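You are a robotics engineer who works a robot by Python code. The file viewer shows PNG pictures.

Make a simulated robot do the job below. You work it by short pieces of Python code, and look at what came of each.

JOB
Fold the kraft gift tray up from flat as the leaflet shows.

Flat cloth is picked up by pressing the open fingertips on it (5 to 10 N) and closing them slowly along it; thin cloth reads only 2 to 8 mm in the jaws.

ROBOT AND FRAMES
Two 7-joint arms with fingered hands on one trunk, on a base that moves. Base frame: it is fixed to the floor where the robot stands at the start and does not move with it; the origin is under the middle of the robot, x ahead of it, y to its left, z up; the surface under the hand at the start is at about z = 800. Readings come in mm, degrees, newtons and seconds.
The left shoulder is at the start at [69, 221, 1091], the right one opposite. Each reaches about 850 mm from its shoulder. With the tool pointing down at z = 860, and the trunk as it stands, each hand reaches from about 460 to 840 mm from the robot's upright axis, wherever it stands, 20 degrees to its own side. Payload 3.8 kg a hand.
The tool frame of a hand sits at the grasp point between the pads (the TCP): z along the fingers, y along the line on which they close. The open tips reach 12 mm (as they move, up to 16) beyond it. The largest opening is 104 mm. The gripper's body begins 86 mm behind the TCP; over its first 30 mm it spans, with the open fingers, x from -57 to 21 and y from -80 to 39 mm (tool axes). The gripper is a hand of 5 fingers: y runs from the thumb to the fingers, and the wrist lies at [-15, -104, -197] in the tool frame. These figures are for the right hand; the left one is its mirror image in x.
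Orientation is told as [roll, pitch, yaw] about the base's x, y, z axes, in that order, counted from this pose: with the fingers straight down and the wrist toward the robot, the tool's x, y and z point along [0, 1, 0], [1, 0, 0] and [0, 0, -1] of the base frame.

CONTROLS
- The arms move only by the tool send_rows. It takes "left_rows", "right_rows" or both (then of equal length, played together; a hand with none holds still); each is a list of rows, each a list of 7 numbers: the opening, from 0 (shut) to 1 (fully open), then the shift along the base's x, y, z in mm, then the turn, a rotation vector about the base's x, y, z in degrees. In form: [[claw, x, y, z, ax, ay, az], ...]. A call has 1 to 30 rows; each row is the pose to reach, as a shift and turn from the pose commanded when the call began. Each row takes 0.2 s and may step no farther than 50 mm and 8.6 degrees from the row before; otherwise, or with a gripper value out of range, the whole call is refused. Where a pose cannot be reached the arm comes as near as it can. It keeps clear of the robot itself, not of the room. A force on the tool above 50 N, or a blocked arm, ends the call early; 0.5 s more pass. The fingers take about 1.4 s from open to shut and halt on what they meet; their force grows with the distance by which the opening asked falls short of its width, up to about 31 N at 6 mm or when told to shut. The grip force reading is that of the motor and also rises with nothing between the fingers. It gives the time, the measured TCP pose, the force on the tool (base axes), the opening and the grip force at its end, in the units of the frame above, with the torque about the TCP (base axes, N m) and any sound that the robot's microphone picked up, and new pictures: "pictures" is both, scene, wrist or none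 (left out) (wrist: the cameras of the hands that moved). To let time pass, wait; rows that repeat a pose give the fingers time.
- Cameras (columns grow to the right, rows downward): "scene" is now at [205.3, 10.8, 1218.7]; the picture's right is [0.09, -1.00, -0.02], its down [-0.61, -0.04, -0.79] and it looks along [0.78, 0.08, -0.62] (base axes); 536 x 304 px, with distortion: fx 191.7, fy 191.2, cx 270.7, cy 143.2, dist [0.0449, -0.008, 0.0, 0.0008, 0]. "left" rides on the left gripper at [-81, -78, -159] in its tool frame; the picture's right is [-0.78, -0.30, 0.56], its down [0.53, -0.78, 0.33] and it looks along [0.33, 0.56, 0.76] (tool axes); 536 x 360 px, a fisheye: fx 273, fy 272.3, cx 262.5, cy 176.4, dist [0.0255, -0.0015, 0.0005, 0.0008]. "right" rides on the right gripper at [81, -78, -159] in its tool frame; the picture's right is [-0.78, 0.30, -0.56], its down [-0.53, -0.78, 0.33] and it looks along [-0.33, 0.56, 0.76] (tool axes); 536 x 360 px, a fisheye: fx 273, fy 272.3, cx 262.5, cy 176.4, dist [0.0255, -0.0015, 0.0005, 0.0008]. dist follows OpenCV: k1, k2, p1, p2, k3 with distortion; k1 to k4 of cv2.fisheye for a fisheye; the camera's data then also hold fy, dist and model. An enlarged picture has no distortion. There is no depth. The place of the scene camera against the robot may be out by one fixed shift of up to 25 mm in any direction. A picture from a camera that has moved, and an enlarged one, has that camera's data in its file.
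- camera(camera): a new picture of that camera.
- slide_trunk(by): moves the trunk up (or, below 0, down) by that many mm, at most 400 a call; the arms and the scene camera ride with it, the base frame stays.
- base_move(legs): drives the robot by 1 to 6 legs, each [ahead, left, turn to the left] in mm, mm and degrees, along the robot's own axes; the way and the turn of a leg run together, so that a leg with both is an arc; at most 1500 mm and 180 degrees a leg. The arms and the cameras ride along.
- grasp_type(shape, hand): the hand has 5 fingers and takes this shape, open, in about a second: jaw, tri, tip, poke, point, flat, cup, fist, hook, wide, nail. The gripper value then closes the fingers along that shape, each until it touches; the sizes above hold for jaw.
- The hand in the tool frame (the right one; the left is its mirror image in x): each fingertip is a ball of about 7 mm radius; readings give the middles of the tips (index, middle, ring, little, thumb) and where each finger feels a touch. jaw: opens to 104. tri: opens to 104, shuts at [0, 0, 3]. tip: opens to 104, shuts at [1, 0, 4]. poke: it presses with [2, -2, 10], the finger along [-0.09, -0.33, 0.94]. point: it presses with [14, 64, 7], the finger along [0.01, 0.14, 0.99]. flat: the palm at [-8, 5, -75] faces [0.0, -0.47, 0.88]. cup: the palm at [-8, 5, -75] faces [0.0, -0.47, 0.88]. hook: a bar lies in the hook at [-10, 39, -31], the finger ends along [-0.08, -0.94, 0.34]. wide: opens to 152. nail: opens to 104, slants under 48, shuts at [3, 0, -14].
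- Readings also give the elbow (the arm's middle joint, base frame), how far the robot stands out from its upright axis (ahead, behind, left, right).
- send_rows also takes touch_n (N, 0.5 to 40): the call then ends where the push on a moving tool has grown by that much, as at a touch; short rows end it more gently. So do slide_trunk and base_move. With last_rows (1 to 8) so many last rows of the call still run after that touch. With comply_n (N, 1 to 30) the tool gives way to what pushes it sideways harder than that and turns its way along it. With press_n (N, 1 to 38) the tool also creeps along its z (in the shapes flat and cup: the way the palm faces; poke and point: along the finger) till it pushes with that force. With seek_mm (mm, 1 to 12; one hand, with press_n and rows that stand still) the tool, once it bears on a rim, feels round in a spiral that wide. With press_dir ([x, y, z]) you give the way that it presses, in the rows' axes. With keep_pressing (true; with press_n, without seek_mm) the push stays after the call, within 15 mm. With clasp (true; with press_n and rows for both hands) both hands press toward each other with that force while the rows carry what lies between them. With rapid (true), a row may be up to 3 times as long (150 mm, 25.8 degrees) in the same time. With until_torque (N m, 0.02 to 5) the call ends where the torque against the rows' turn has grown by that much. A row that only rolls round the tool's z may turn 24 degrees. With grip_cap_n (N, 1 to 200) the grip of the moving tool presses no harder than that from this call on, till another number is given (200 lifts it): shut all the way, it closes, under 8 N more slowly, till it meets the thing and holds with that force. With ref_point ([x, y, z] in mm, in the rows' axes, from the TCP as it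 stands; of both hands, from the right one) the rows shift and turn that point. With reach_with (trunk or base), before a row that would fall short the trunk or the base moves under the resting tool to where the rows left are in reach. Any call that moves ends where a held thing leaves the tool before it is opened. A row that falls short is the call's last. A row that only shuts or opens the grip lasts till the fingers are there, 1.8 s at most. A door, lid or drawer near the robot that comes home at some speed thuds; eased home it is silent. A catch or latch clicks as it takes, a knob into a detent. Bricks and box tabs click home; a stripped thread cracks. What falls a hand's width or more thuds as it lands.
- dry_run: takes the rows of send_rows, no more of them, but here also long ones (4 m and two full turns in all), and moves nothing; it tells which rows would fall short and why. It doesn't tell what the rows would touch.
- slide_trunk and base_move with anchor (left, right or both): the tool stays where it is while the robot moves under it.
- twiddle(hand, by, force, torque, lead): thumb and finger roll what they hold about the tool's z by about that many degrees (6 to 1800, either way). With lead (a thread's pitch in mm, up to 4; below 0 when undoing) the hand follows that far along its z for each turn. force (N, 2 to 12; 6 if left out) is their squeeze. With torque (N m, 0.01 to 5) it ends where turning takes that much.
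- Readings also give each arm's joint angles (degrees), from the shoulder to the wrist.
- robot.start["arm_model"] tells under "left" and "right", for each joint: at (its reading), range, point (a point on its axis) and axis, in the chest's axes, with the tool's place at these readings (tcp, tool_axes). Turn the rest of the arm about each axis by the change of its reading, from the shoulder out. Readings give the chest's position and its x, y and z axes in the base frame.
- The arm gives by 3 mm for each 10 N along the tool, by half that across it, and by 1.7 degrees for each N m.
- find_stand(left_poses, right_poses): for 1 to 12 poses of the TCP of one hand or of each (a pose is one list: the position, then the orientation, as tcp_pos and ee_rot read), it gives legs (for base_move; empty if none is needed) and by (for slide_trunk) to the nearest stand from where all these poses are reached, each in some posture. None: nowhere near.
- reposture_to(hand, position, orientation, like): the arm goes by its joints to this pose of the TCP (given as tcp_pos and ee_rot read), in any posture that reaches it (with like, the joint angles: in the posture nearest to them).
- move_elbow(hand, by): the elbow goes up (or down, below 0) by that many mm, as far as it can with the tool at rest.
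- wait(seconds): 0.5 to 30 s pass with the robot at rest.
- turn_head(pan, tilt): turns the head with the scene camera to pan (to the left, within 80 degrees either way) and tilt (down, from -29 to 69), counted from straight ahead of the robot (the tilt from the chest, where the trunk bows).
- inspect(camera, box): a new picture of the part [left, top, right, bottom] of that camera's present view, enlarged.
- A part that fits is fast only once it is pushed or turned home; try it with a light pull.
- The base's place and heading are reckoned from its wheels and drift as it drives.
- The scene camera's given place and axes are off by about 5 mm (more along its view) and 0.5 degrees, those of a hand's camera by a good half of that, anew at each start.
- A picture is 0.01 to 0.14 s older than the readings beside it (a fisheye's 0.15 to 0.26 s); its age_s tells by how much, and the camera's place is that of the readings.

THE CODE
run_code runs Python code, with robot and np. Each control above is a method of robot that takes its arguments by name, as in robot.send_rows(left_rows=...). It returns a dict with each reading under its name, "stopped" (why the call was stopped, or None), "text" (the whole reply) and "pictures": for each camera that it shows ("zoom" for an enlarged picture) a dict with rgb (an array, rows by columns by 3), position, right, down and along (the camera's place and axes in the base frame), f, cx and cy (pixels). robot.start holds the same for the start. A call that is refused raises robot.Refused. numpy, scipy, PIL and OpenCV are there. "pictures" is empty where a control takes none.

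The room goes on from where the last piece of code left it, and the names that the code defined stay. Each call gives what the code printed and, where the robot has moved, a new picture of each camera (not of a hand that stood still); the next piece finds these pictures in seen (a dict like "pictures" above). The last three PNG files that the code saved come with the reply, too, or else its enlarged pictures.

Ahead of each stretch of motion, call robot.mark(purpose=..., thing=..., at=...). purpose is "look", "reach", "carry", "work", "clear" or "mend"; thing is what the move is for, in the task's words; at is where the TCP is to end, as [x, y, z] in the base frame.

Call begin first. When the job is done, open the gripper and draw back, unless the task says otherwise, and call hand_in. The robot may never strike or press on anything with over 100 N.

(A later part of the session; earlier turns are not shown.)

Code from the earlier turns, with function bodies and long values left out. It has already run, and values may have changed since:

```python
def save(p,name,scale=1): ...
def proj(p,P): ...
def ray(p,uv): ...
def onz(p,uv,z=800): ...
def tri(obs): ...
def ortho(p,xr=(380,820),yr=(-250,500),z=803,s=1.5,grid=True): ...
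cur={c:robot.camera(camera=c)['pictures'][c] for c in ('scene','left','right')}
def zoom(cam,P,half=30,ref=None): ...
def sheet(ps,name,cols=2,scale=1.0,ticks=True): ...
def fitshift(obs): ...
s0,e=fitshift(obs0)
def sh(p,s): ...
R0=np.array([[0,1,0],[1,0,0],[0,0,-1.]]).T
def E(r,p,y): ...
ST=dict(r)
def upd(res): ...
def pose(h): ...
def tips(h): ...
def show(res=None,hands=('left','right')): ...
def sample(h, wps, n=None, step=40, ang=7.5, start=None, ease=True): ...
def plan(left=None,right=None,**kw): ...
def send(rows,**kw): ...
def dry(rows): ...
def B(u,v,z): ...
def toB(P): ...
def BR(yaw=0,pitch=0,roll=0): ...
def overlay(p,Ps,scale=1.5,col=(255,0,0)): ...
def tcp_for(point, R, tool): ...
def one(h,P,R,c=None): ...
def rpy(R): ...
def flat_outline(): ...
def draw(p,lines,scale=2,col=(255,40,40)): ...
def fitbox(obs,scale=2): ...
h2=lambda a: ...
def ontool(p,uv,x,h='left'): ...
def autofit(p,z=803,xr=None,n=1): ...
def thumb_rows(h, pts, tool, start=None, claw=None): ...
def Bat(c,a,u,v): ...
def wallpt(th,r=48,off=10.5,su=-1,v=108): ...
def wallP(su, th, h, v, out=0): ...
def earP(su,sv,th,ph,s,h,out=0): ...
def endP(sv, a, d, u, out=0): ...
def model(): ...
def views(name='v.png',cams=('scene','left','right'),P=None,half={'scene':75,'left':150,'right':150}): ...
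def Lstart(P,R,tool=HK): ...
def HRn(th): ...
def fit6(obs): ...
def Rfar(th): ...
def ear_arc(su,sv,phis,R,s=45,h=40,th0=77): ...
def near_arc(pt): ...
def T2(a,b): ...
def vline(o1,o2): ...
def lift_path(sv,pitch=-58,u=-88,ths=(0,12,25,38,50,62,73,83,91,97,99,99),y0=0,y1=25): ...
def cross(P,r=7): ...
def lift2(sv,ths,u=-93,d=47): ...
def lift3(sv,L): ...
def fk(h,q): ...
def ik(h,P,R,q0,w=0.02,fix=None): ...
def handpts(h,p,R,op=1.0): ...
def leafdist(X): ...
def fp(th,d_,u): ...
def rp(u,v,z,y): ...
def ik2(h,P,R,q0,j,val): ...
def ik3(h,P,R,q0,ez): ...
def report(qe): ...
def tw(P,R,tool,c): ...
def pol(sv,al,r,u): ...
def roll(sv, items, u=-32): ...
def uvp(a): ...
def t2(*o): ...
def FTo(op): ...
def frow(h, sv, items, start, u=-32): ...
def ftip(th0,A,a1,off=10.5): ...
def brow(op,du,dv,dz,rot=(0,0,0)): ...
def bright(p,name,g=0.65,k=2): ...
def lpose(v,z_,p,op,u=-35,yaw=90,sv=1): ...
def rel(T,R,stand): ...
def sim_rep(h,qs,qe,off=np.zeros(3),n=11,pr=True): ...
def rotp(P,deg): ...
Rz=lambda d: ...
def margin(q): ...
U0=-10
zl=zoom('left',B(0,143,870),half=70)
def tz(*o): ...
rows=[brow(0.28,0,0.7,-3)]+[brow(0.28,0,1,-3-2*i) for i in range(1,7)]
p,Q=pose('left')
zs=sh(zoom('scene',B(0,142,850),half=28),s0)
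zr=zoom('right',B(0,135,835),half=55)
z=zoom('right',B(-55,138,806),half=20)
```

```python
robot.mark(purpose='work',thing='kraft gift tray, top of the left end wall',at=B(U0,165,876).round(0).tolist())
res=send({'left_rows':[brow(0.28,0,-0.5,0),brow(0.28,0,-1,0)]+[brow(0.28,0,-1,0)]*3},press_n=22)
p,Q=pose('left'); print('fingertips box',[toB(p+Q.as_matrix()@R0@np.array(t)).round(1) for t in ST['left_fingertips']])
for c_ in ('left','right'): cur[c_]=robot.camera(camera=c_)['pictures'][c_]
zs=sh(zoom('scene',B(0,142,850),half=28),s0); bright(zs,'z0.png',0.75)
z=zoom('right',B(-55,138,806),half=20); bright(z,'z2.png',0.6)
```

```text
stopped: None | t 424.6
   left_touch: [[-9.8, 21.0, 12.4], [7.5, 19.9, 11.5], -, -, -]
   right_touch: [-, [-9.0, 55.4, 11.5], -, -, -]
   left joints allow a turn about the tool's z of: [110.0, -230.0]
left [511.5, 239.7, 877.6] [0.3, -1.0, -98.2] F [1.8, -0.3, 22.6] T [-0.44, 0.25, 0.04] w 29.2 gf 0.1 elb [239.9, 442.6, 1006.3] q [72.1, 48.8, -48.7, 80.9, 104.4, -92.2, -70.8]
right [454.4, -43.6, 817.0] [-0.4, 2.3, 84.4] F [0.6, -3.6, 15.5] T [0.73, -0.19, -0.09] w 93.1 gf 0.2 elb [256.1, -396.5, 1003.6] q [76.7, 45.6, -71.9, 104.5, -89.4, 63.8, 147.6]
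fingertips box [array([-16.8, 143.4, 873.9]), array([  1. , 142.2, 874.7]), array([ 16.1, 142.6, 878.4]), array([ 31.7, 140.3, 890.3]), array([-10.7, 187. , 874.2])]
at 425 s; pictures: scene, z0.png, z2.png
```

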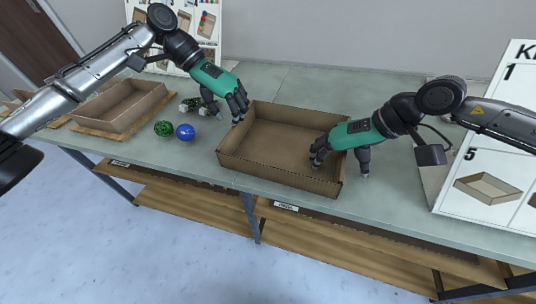

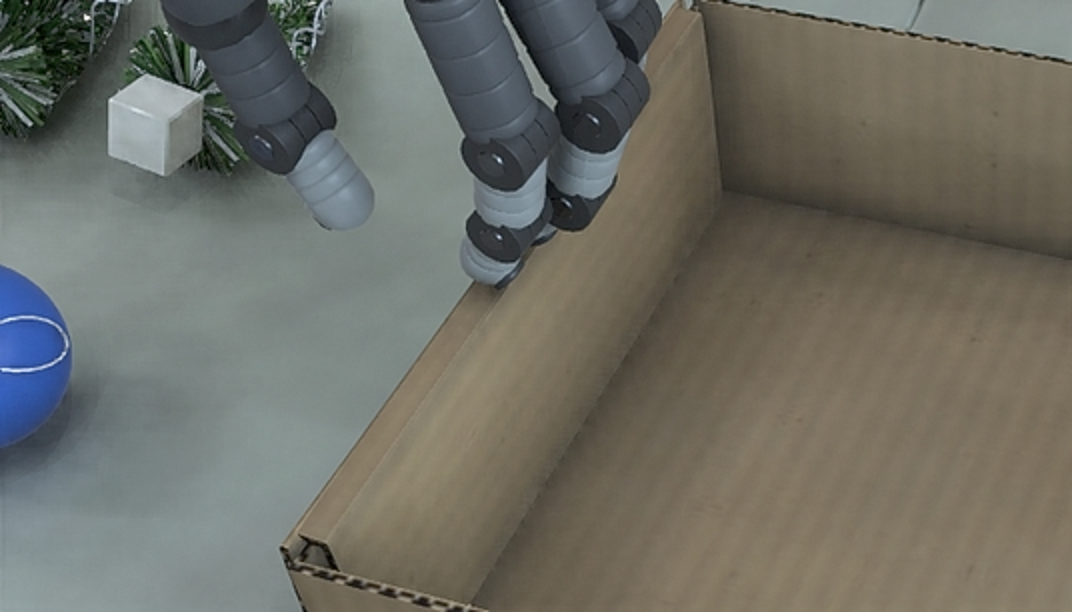

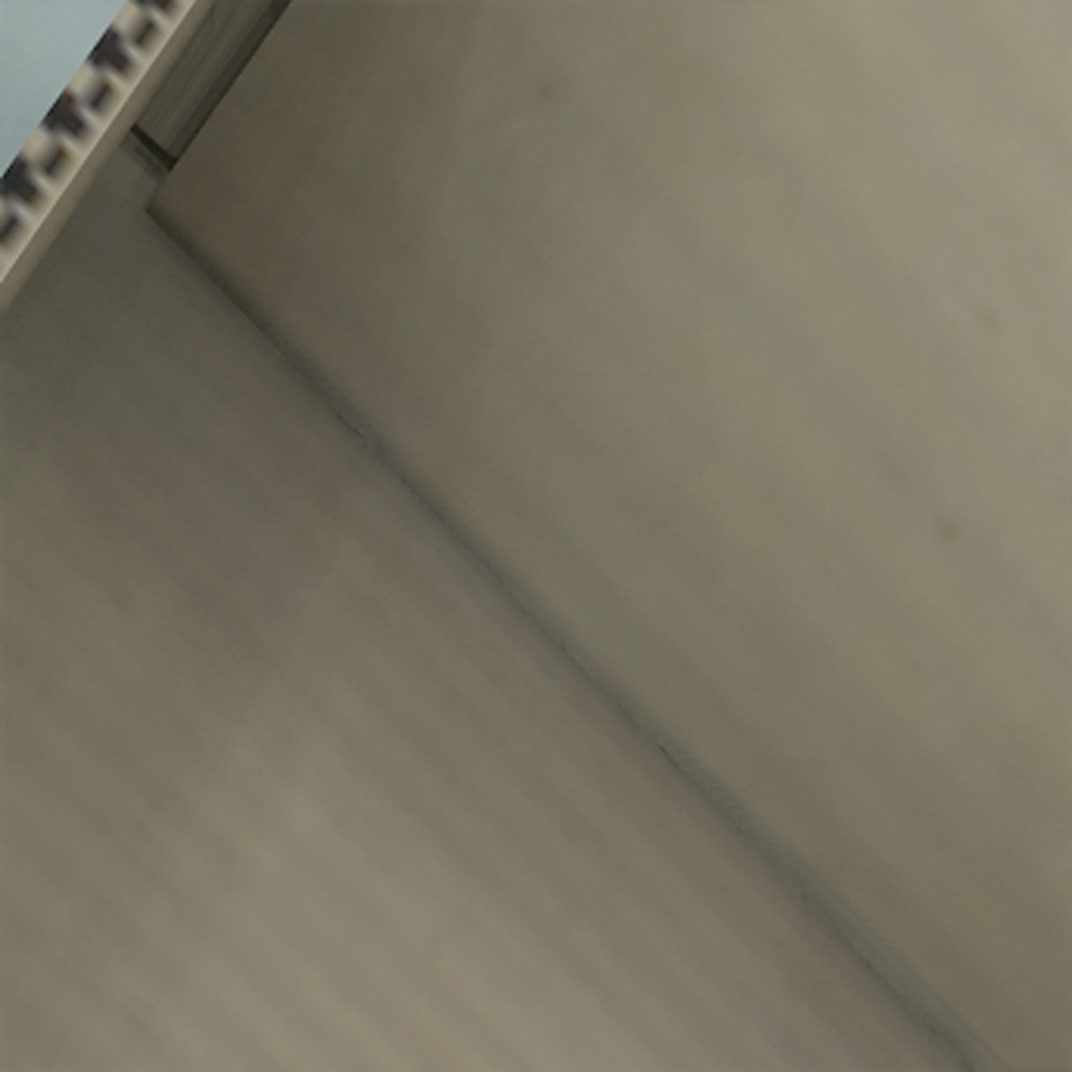

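```python
p0,Q0=pose('left')
rows=plan(left=[(p0+[0,1,25],Q0,0.32),(p0+[-8,8,75],Q0,0.7),(p0+[-22,18,115],Q0,1.0)])
d=dry(rows)
robot.mark(purpose='clear',thing='kraft gift tray, left end wall',at=(p0+[-22,18,110]).round(0).tolist())
res=send(rows)
for c_ in ('left','right'): cur[c_]=robot.camera(camera=c_)['pictures'][c_]
zs=sh(zoom('scene',B(0,142,850),half=28),s0); bright(zs,'z0.png',0.75)
z=zoom('right',B(0,135,835),half=55); bright(z,'z1.png',0.65)
z=zoom('right',B(-55,138,806),half=20); bright(z,'z2.png',0.6)
```

```text
rows [7] every row is in reach
left fingertips at the last pose, as now bent (base frame): [[481.0, 239.0, 976.0], [496.0, 236.0, 976.0], [513.0, 233.0, 980.0], [529.0, 229.0, 992.0], [493.0, 282.0, 977.0]]
stopped: None | t 426.7
   right_touch: [-, [-9.2, 53.6, 11.7], -, -, -]
   left joints allow a turn about the tool's z of: [100.0, -240.0]
left [489.2, 259.7, 980.1] [0.2, 0.0, -98.3] F [-0.1, -0.7, -0.5] T [0.02, 0.0, -0.02] w 97.5 gf 0.1 elb [236.8, 451.5, 1037.3] q [79.9, 51.7, -43.3, 85.2, 108.8, -102.7, -62.0]
right [455.9, -42.3, 817.1] [-0.3, 2.4, 84.5] F [-0.3, -3.2, 15.3] T [0.74, -0.27, -0.03] w 93.0 gf 0.0 elb [254.4, -396.8, 1004.5] q [76.8, 45.6, -71.9, 104.6, -89.3, 63.9, 147.6]
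at 427 s; pictures: scene, left, z0.png, z1.png, z2.png
```

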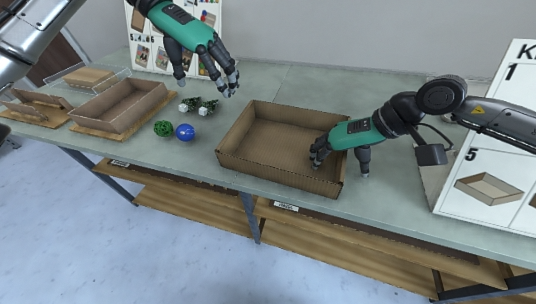

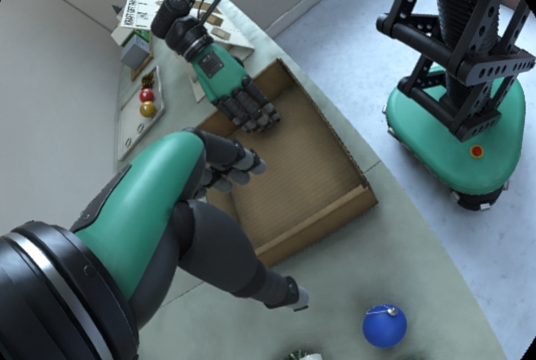

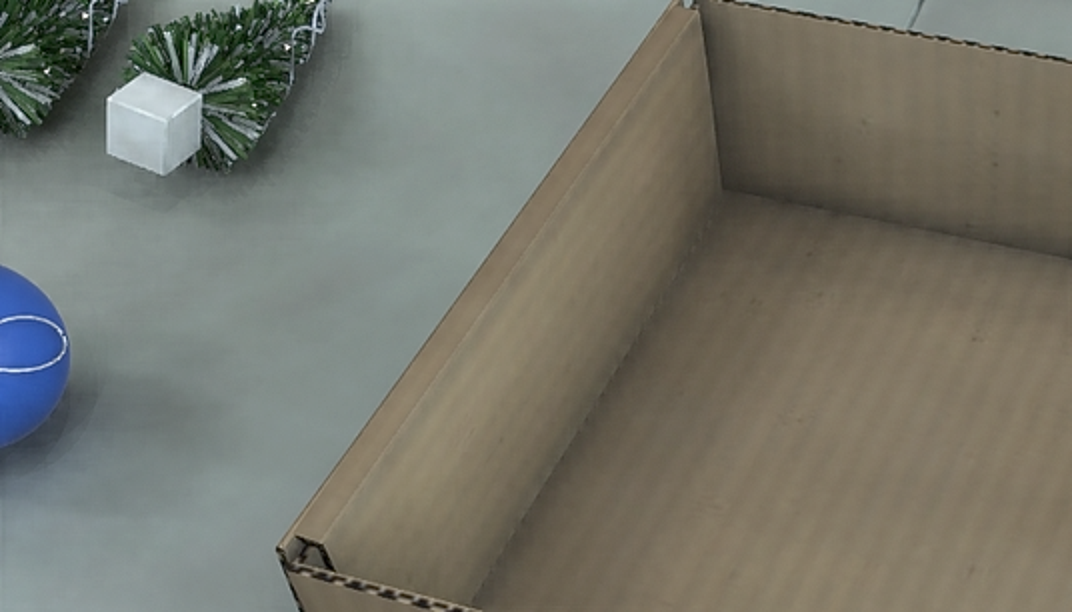

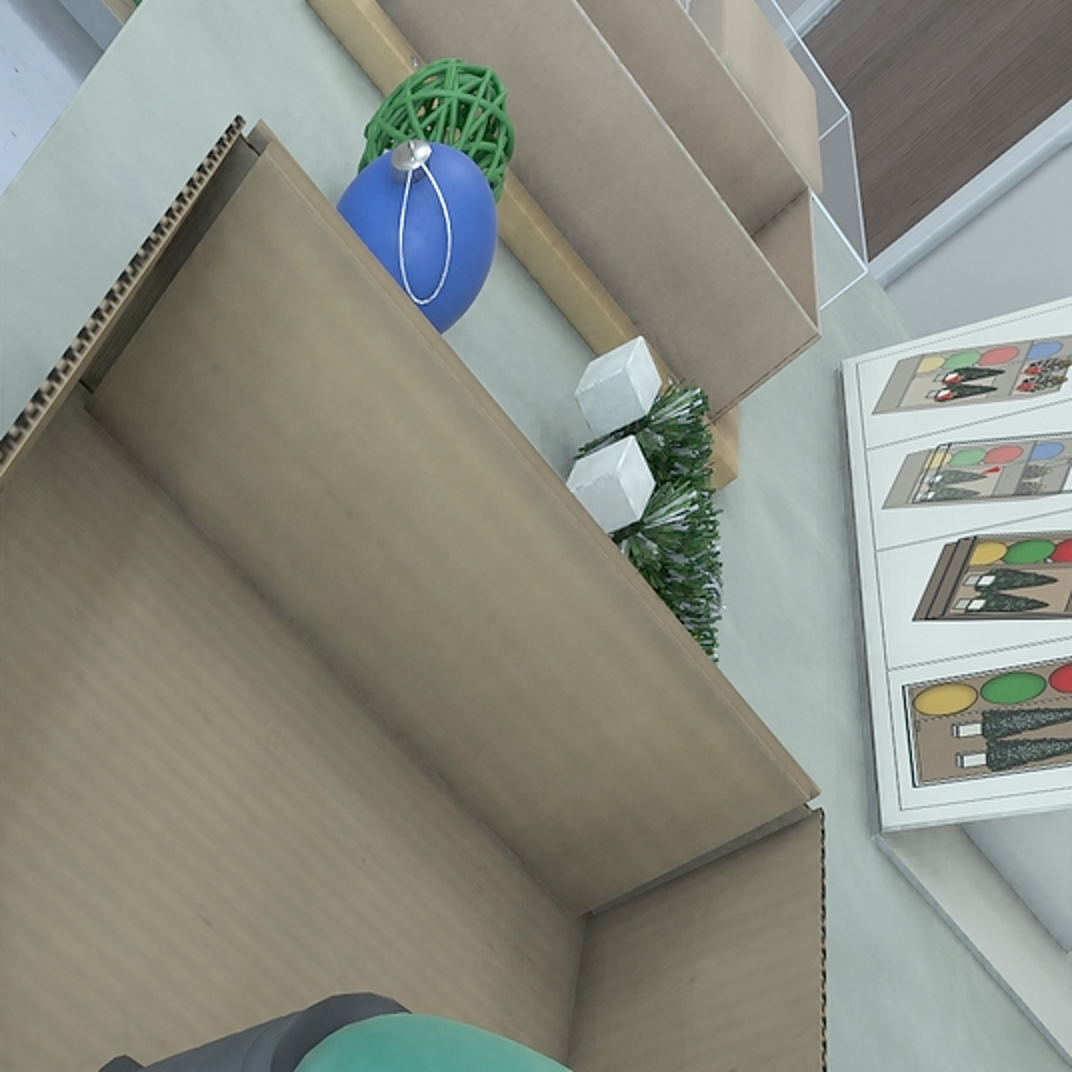

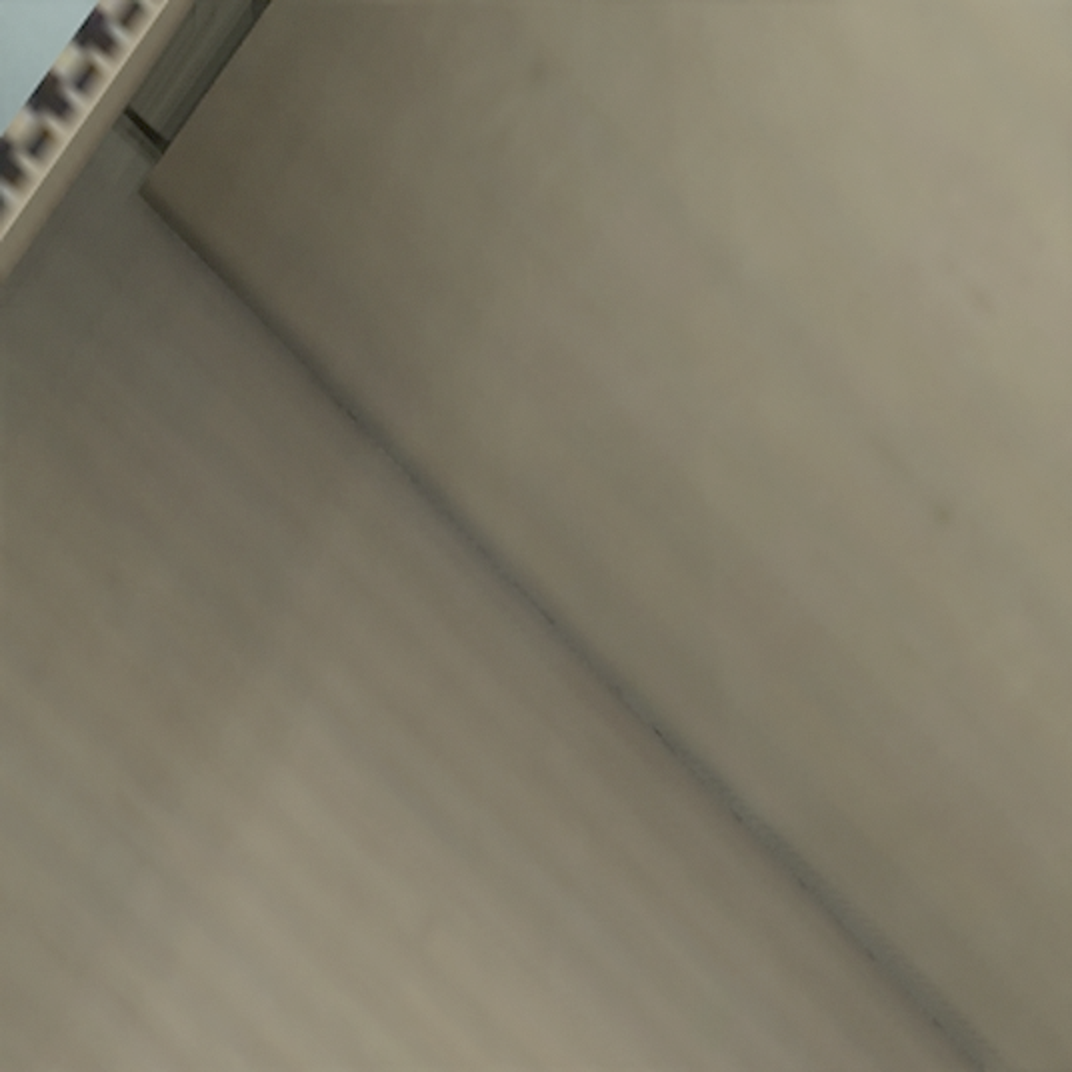

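```python
p,Q=pose('right'); print('tcp',toB(p).round(1),'tips',[toB(p+Q.as_matrix()@R0@np.array(t)).round(1) for t in ST['right_fingertips']])
zs=sh(zoom('scene',B(0,-135,845),half=30),s0); bright(zs,'z0.png',0.75)
zl=zoom('left',B(0,-135,845),half=50); bright(zl,'z1.png',0.65)
zr=zoom('right',B(-50,-140,850),half=90); bright(zr,'z2.png',0.75)
```

```text
tcp [ -25.9 -122.7  817.1] tips [array([-33.8, -69.6, 810.5]), array([-17. , -69.9, 810.6]), array([ -1.1, -68.3, 815.5]), array([ 14.5, -67.9, 830.8]), array([ -24.1, -177. ,  816.9])]
at 427 s; pictures: z0.png, z1.png, z2.png
```

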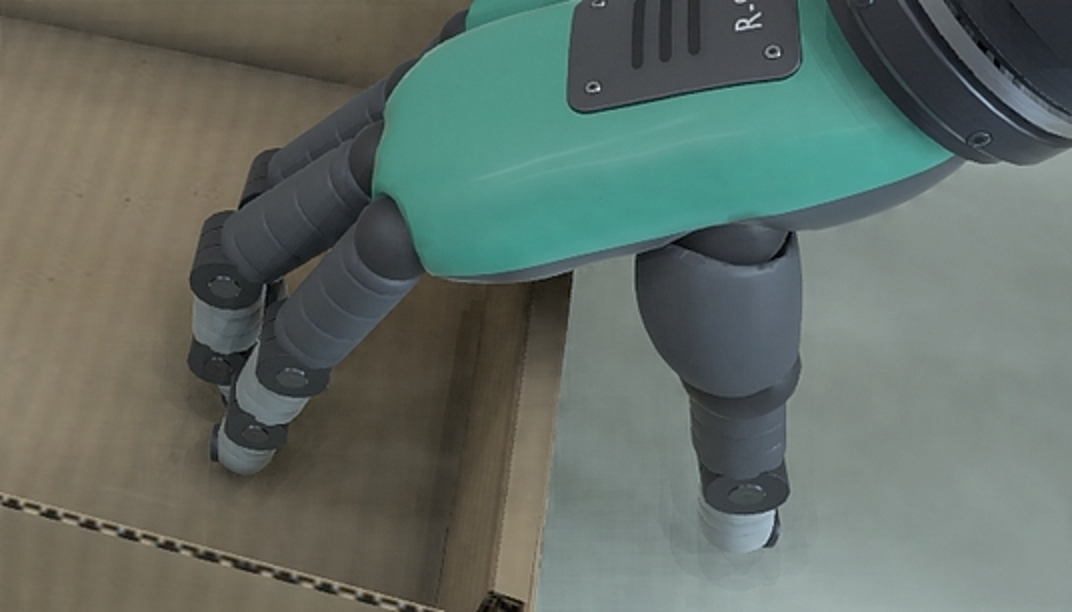

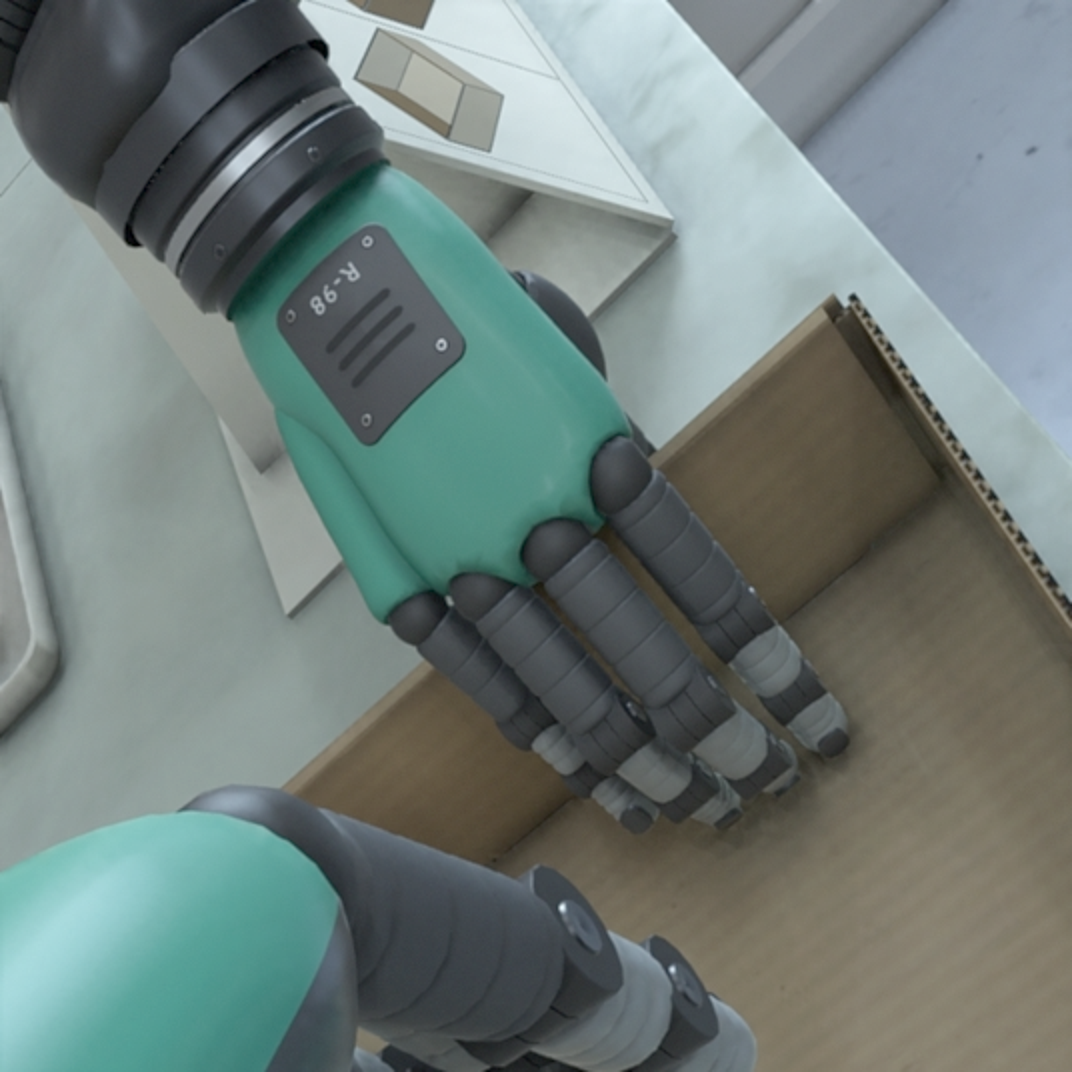

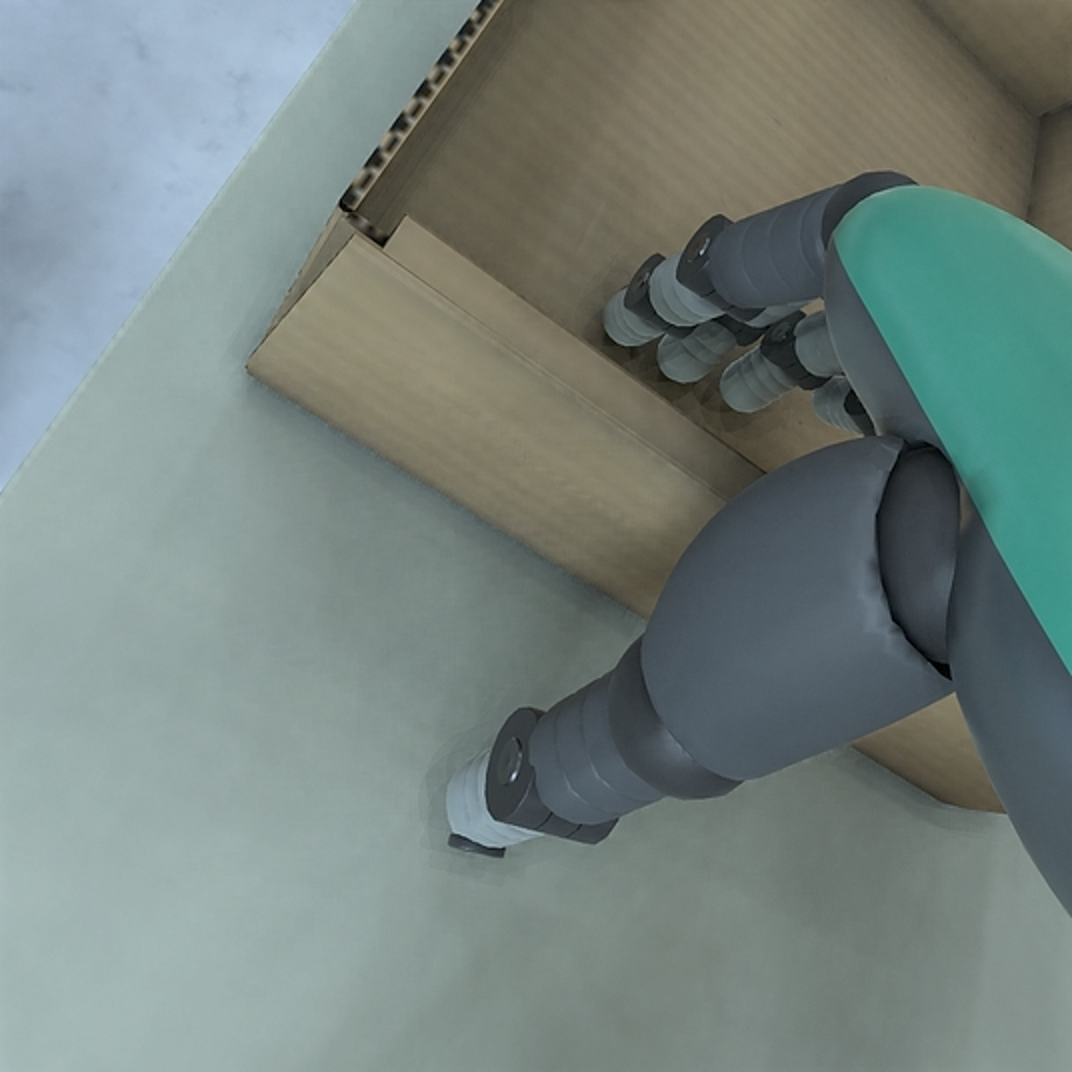

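```python
print('strip near inner corner',tz((zs,(497,592)),(zr,(406,216))),tz((zl,(823,308)),(zr,(406,216))))
print('strip near outer corner',tz((zs,(528,602)),(zr,(384,245))))
print('thumb',tz((zs,(733,522)),(zr,(484,812))))
print('index',tz((zs,(245,448)),(zr,(630,320))))
for zz in (867,):
    print('scene inner',toB(onz(zs,np.array((529,310))/2,zz)).round(1),'outer',toB(onz(zs,np.array((567,310))/2,zz)).round(1))
    print('right inner',toB(onz(zr,np.array((760,468))/2,zz)).round(1),'outer',toB(onz(zr,np.array((725,497))/2,zz)).round(1))
q=np.array(ST['right_joint angles']); p,Q=pose('right')
def armpts(q):
    pp,QQ,J=fk('right',q); return np.vstack([np.linspace(J[3],J[5],8),J[6:],handpts('right',pp,QQ,0.88)[-2:]])
print('now',leafdist(armpts(q)).round(0))
for d in ([0,0,70],[0,15,70],[10,42,66],[20,42,66]):
    qq,e=ik3('right',p+d,Q,q,1020); print(d,qq.round(0),round(e,2),leafdist(armpts(qq)).round(0))
```

```text
strip near inner corner (array([ -96.6, -124.9,  867.1]), array([0.3, 0.3])) (array([ -96.6, -123.4,  865.3]), array([0.4, 0.4]))
strip near outer corner (array([ -96.8, -130.6,  866.8]), array([0.2, 0.2]))
thumb (array([ -19.9, -180.9,  807. ]), array([0.5, 0.5]))
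index (array([-35.4, -72.7, 809.6]), array([0.9, 0.9]))
scene inner [ -25.6 -123.5  867. ] outer [ -23.1 -131.   867. ]
right inner [ -26.2 -122.7  867. ] outer [ -30.9 -131.2  867. ]
now [209. 187. 165. 143. 121. 100.  90. 101. 119. 161. 101.]
[0, 0, 70] [ 80.  45. -65. 106. -86.  72. 152.] 0.0 [209. 192. 175. 158. 141. 125. 117. 124. 134. 188. 124.]
[0, 15, 70] [ 81.  42. -66. 105. -87.  72. 153.] 0.0 [204. 188. 172. 156. 140. 125. 123. 135. 147. 198. 136.]
[10, 42, 66] [ 83.  37. -68. 101. -89.  71. 154.] 0.0 [192. 176. 161. 145. 130. 124. 132. 152. 169. 211. 152.]
[20, 42, 66] [ 83.  36. -68.  99. -89.  71. 153.] 0.0 [189. 173. 156. 140. 124. 118. 127. 148. 167. 206. 149.]
at 427 s; pictures: none, as the robot has not moved
```

```python
rows=[brow(0.88,0,1,14),brow(0.88,1,5,45),brow(0.88,5,16,70),brow(0.88,11,36,78),brow(0.88,15,50,75),brow(0.88,16,54,72)]
d=dry({'right_rows':rows})
robot.mark(purpose='reach',thing='kraft gift tray, top of the right end wall',at=B(-10,-68.7,882).round(0).tolist())
res=send({'right_rows':rows})
p,Q=pose('right'); print('tcp',toB(p).round(1),'tips',[toB(p+Q.as_matrix()@R0@np.array(t)).round(1) for t in ST['right_fingertips']])
for c_ in ('left','right'): cur[c_]=robot.camera(camera=c_)['pictures'][c_]
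zs=sh(zoom('scene',B(-20,-125,865),half=24),s0); bright(zs,'z0.png',0.75)
zl=zoom('left',B(0,-125,845),half=40); bright(zl,'z1.png',0.65)
zr=zoom('right',B(-20,-127,870),half=70); bright(zr,'z2.png',0.75)
```

```text
rows [6] every row is in reach
right fingertips at the last pose, as now bent (base frame): [[477.0, 60.0, 873.0], [494.0, 59.0, 873.0], [511.0, 58.0, 877.0], [526.0, 56.0, 893.0], [474.0, -46.0, 882.0]]
stopped: None | t 428.5
   right joints allow a turn about the tool's z of: [10.0, -330.0]
left [489.3, 259.9, 979.1] [0.1, 0.0, -98.3] F [0.9, -0.7, -0.1] T [-0.02, 0.01, -0.01] w 101.3 gf 0.1 elb [236.8, 451.5, 1037.3] q [80.0, 51.6, -43.4, 85.2, 108.8, -102.7, -61.9]
right [477.4, 8.2, 881.6] [0.4, 4.1, 84.8] F [0.2, -0.4, 0.5] T [0.01, 0.01, 0.01] w 93.5 gf 0.0 elb [295.3, -343.8, 1025.5] q [85.4, 34.0, -70.4, 96.8, -88.1, 71.8, 153.8]
tcp [-11.8 -69.7 881.6] tips [array([-20. , -16.8, 873.5]), array([ -3.3, -17. , 873.4]), array([ 12.7, -15.3, 878.1]), array([ 28.5, -14.3, 893.2]), array([  -9.7, -123.9,  883. ])]
at 429 s; pictures: scene, right, z0.png, z1.png, z2.png
```

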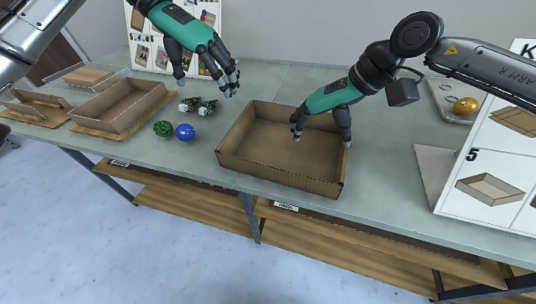

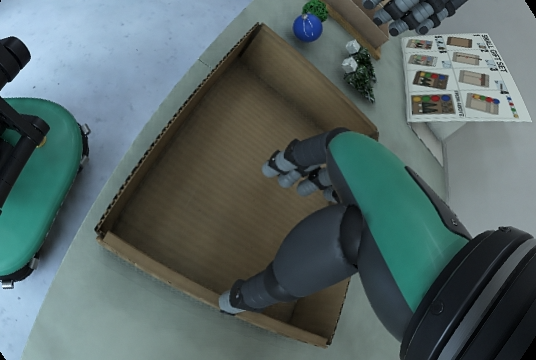

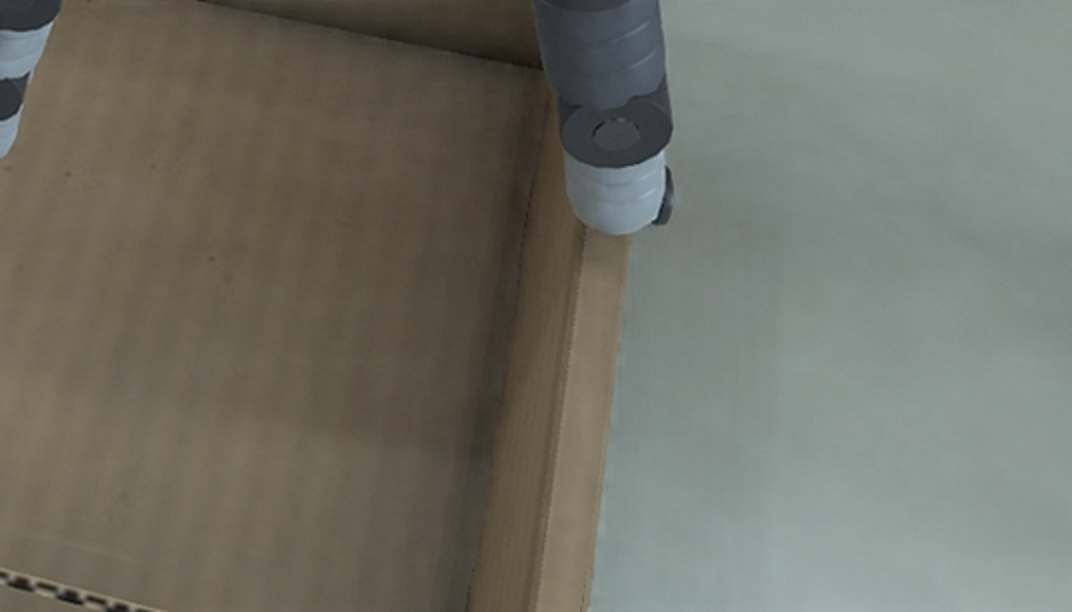

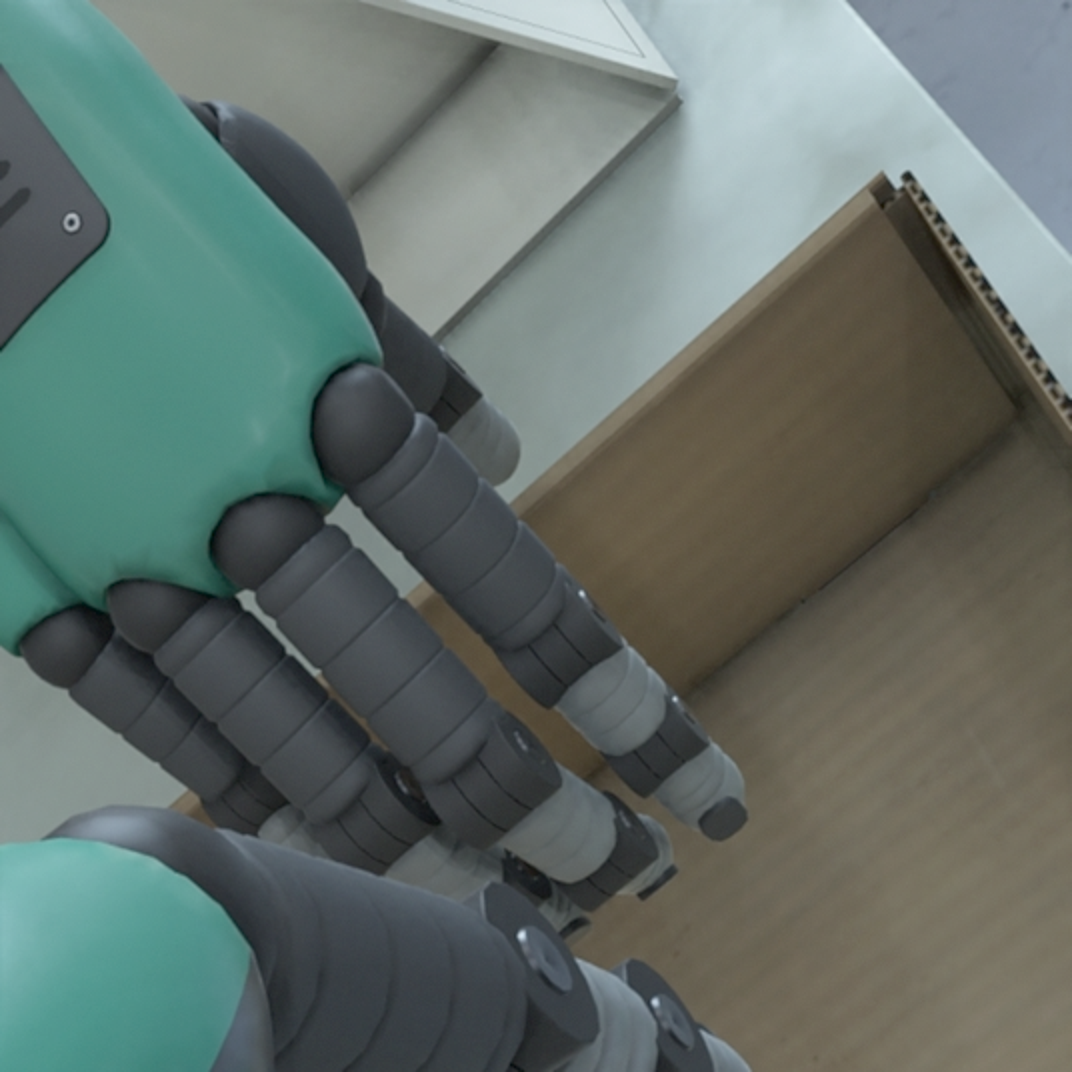

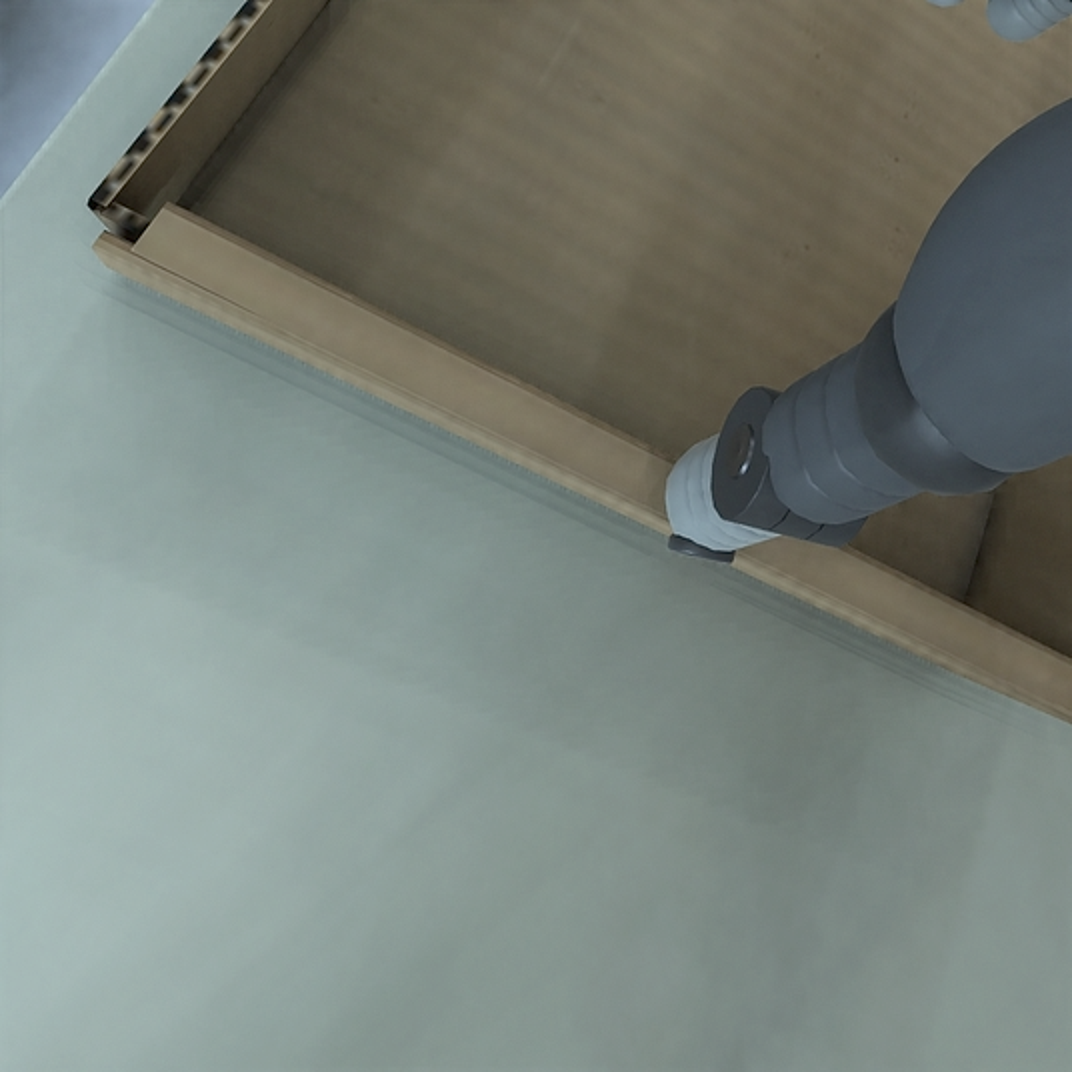

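```python
robot.mark(purpose='work',thing='kraft gift tray, top of the right end wall',at=B(-12,-68.7,873).round(0).tolist())
res=send({'right_rows':[brow(0.88,0,0.8,-3)]+[brow(0.88,0,1,-5)]*6},press_n=22,press_dir=[0,0,-1])
p,Q=pose('right'); print('tcp',toB(p).round(1),'tips',[toB(p+Q.as_matrix()@R0@np.array(t)).round(1) for t in ST['right_fingertips']])
for c_ in ('left','right'): cur[c_]=robot.camera(camera=c_)['pictures'][c_]
zs=sh(zoom('scene',B(-20,-125,865),half=24),s0); bright(zs,'z0.png',0.75)
zl=zoom('left',B(-55,-122,806),half=15); bright(zl,'z1.png',0.55)
```

```text
stopped: None | t 430.4
   right_touch: [-, -, -, -, [0.1, -55.6, 6.8]]
   right joints allow a turn about the tool's z of: [10.0, -330.0]
left [487.3, 259.0, 979.2] [0.2, 0.0, -98.3] F [-0.4, 0.4, 0.1] T [-0.02, -0.01, 0.01] w 101.3 gf 0.0 elb [236.8, 451.5, 1037.3] q [79.9, 51.6, -43.4, 85.2, 108.8, -102.7, -61.9]
right [478.5, 11.9, 867.7] [-0.2, 5.8, 84.7] F [-0.5, 0.6, 22.0] T [-1.19, 0.11, 0.01] w 92.8 gf 0.0 elb [297.2, -340.3, 1026.2] q [84.9, 32.9, -71.8, 95.9, -90.1, 71.6, 154.0]
tcp [-11.2 -65.9 867.7] tips [array([-19.3, -13.2, 858. ]), array([ -2.5, -13.5, 858. ]), array([ 13.4, -11.6, 862.9]), array([ 29. , -10.2, 878.2]), array([  -8.1, -123. ,  872.2])]
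at 431 s; pictures: scene, right, z0.png, z1.png
```

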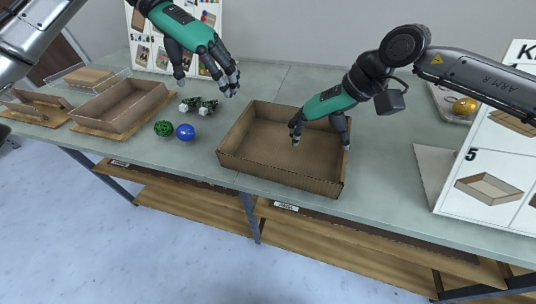

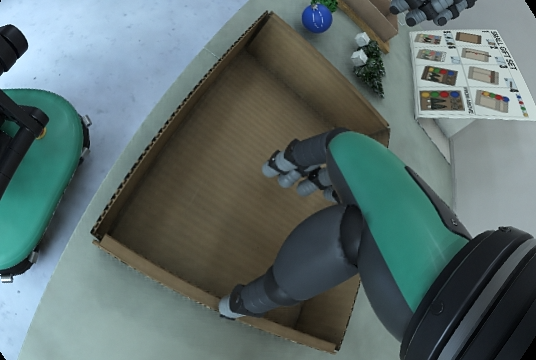

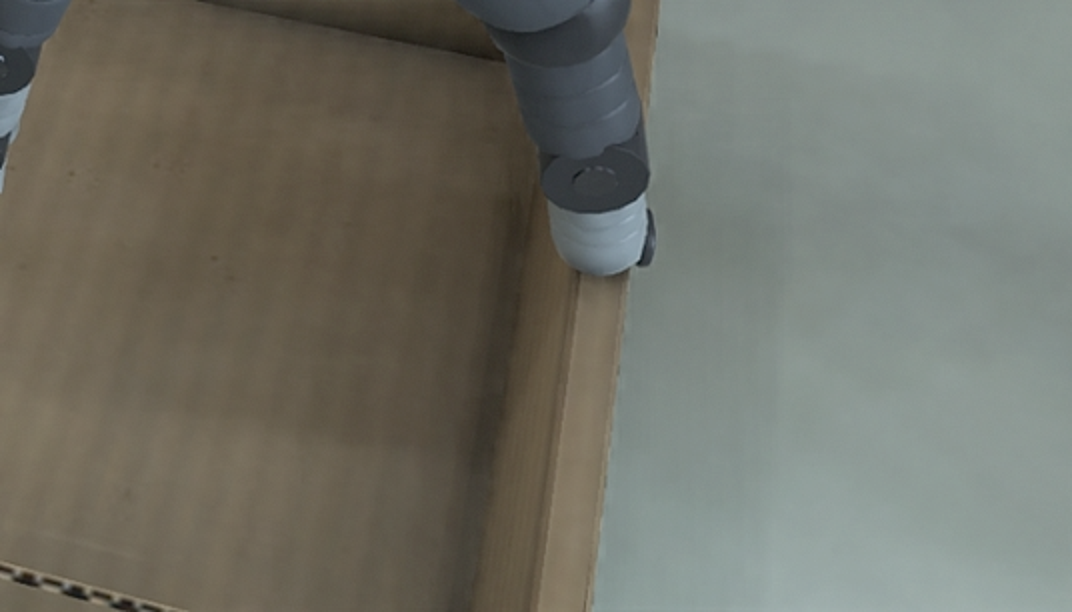

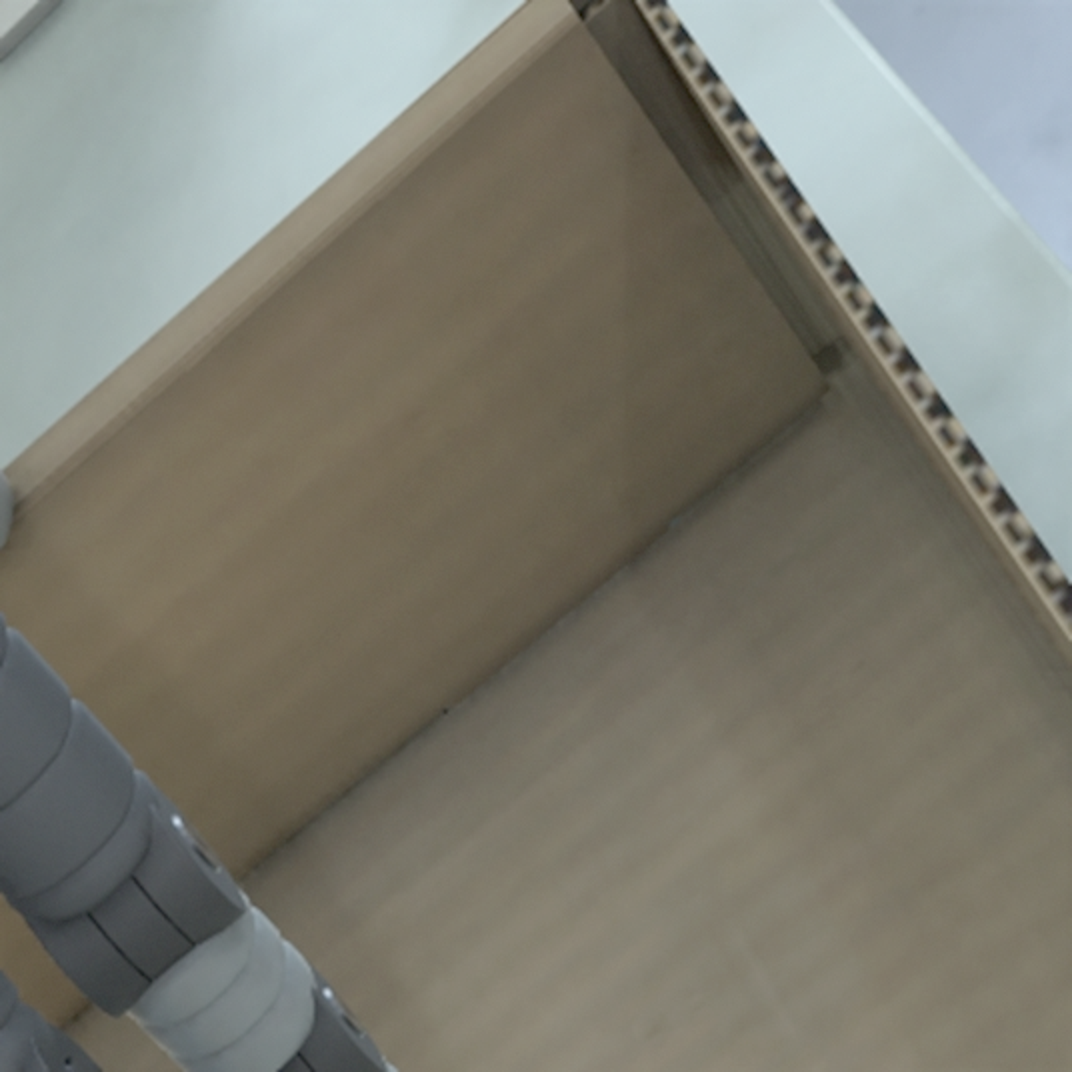

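```python
p0,Q0=pose('right')
rows=plan(right=[(p0+[0,0,30],Q0,0.9),(p0+[-10,-4,85],Q0,1.0),(p0+[-35,-12,135],Q0,1.0)])
d=dry(rows)
q=np.array(ST['right_joint angles']); qq,e=ik3('right',p0+[-35,-12,125],Q0,q,1040); print(qq.round(0),e,leafdist(armpts(qq)).round(0))
if 'every row' in d['text']:
    robot.mark(purpose='clear',thing='kraft gift tray',at=(p0+[-35,-12,125]).round(0).tolist())
    res=send(rows)
    for c_ in ('scene','left','right'): cur[c_]=robot.camera(camera=c_)['pictures'][c_]
    zs=sh(zoom('scene',B(0,5,830),half=55),s0); bright(zs,'z0.png',0.8)
    zl=zoom('left',B(0,-122,820),half=36); bright(zl,'z1.png',0.55)
    zr=zoom('right',B(0,138,820),half=50); bright(zr,'z2.png',0.65)
```

```text
rows [5] every row is in reach
right fingertips at the last pose, as now bent (base frame): [[442.0, 51.0, 984.0], [459.0, 49.0, 984.0], [476.0, 48.0, 988.0], [491.0, 47.0, 1003.0], [439.0, -58.0, 993.0]]
[ 87.  30. -54. 102. -88.  90. 163.] 2.7954908194477484e-12 [187. 183. 179. 175. 173. 179. 195. 221. 216. 274. 221.]
stopped: None | t 432.3
   right joints allow a turn about the tool's z of: [10.0, -330.0]
left [489.7, 260.0, 981.0] [-0.1, 0.0, -98.2] F [0.1, -1.1, 0.5] T [0.01, 0.01, 0.02] w 101.3 gf 0.1 elb [236.8, 451.5, 1037.3] q [80.0, 51.6, -43.4, 85.2, 108.8, -102.7, -61.9]
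right [442.6, -5.1, 991.3] [0.3, 4.2, 84.8] F [-0.3, 0.0, 0.4] T [0.03, 0.02, -0.01] w 99.2 gf 0.1 elb [297.4, -361.2, 1066.7] q [93.9, 36.7, -63.4, 103.6, -80.5, 81.5, 161.9]
at 432 s; pictures: scene, right, z0.png, z1.png, z2.png
```

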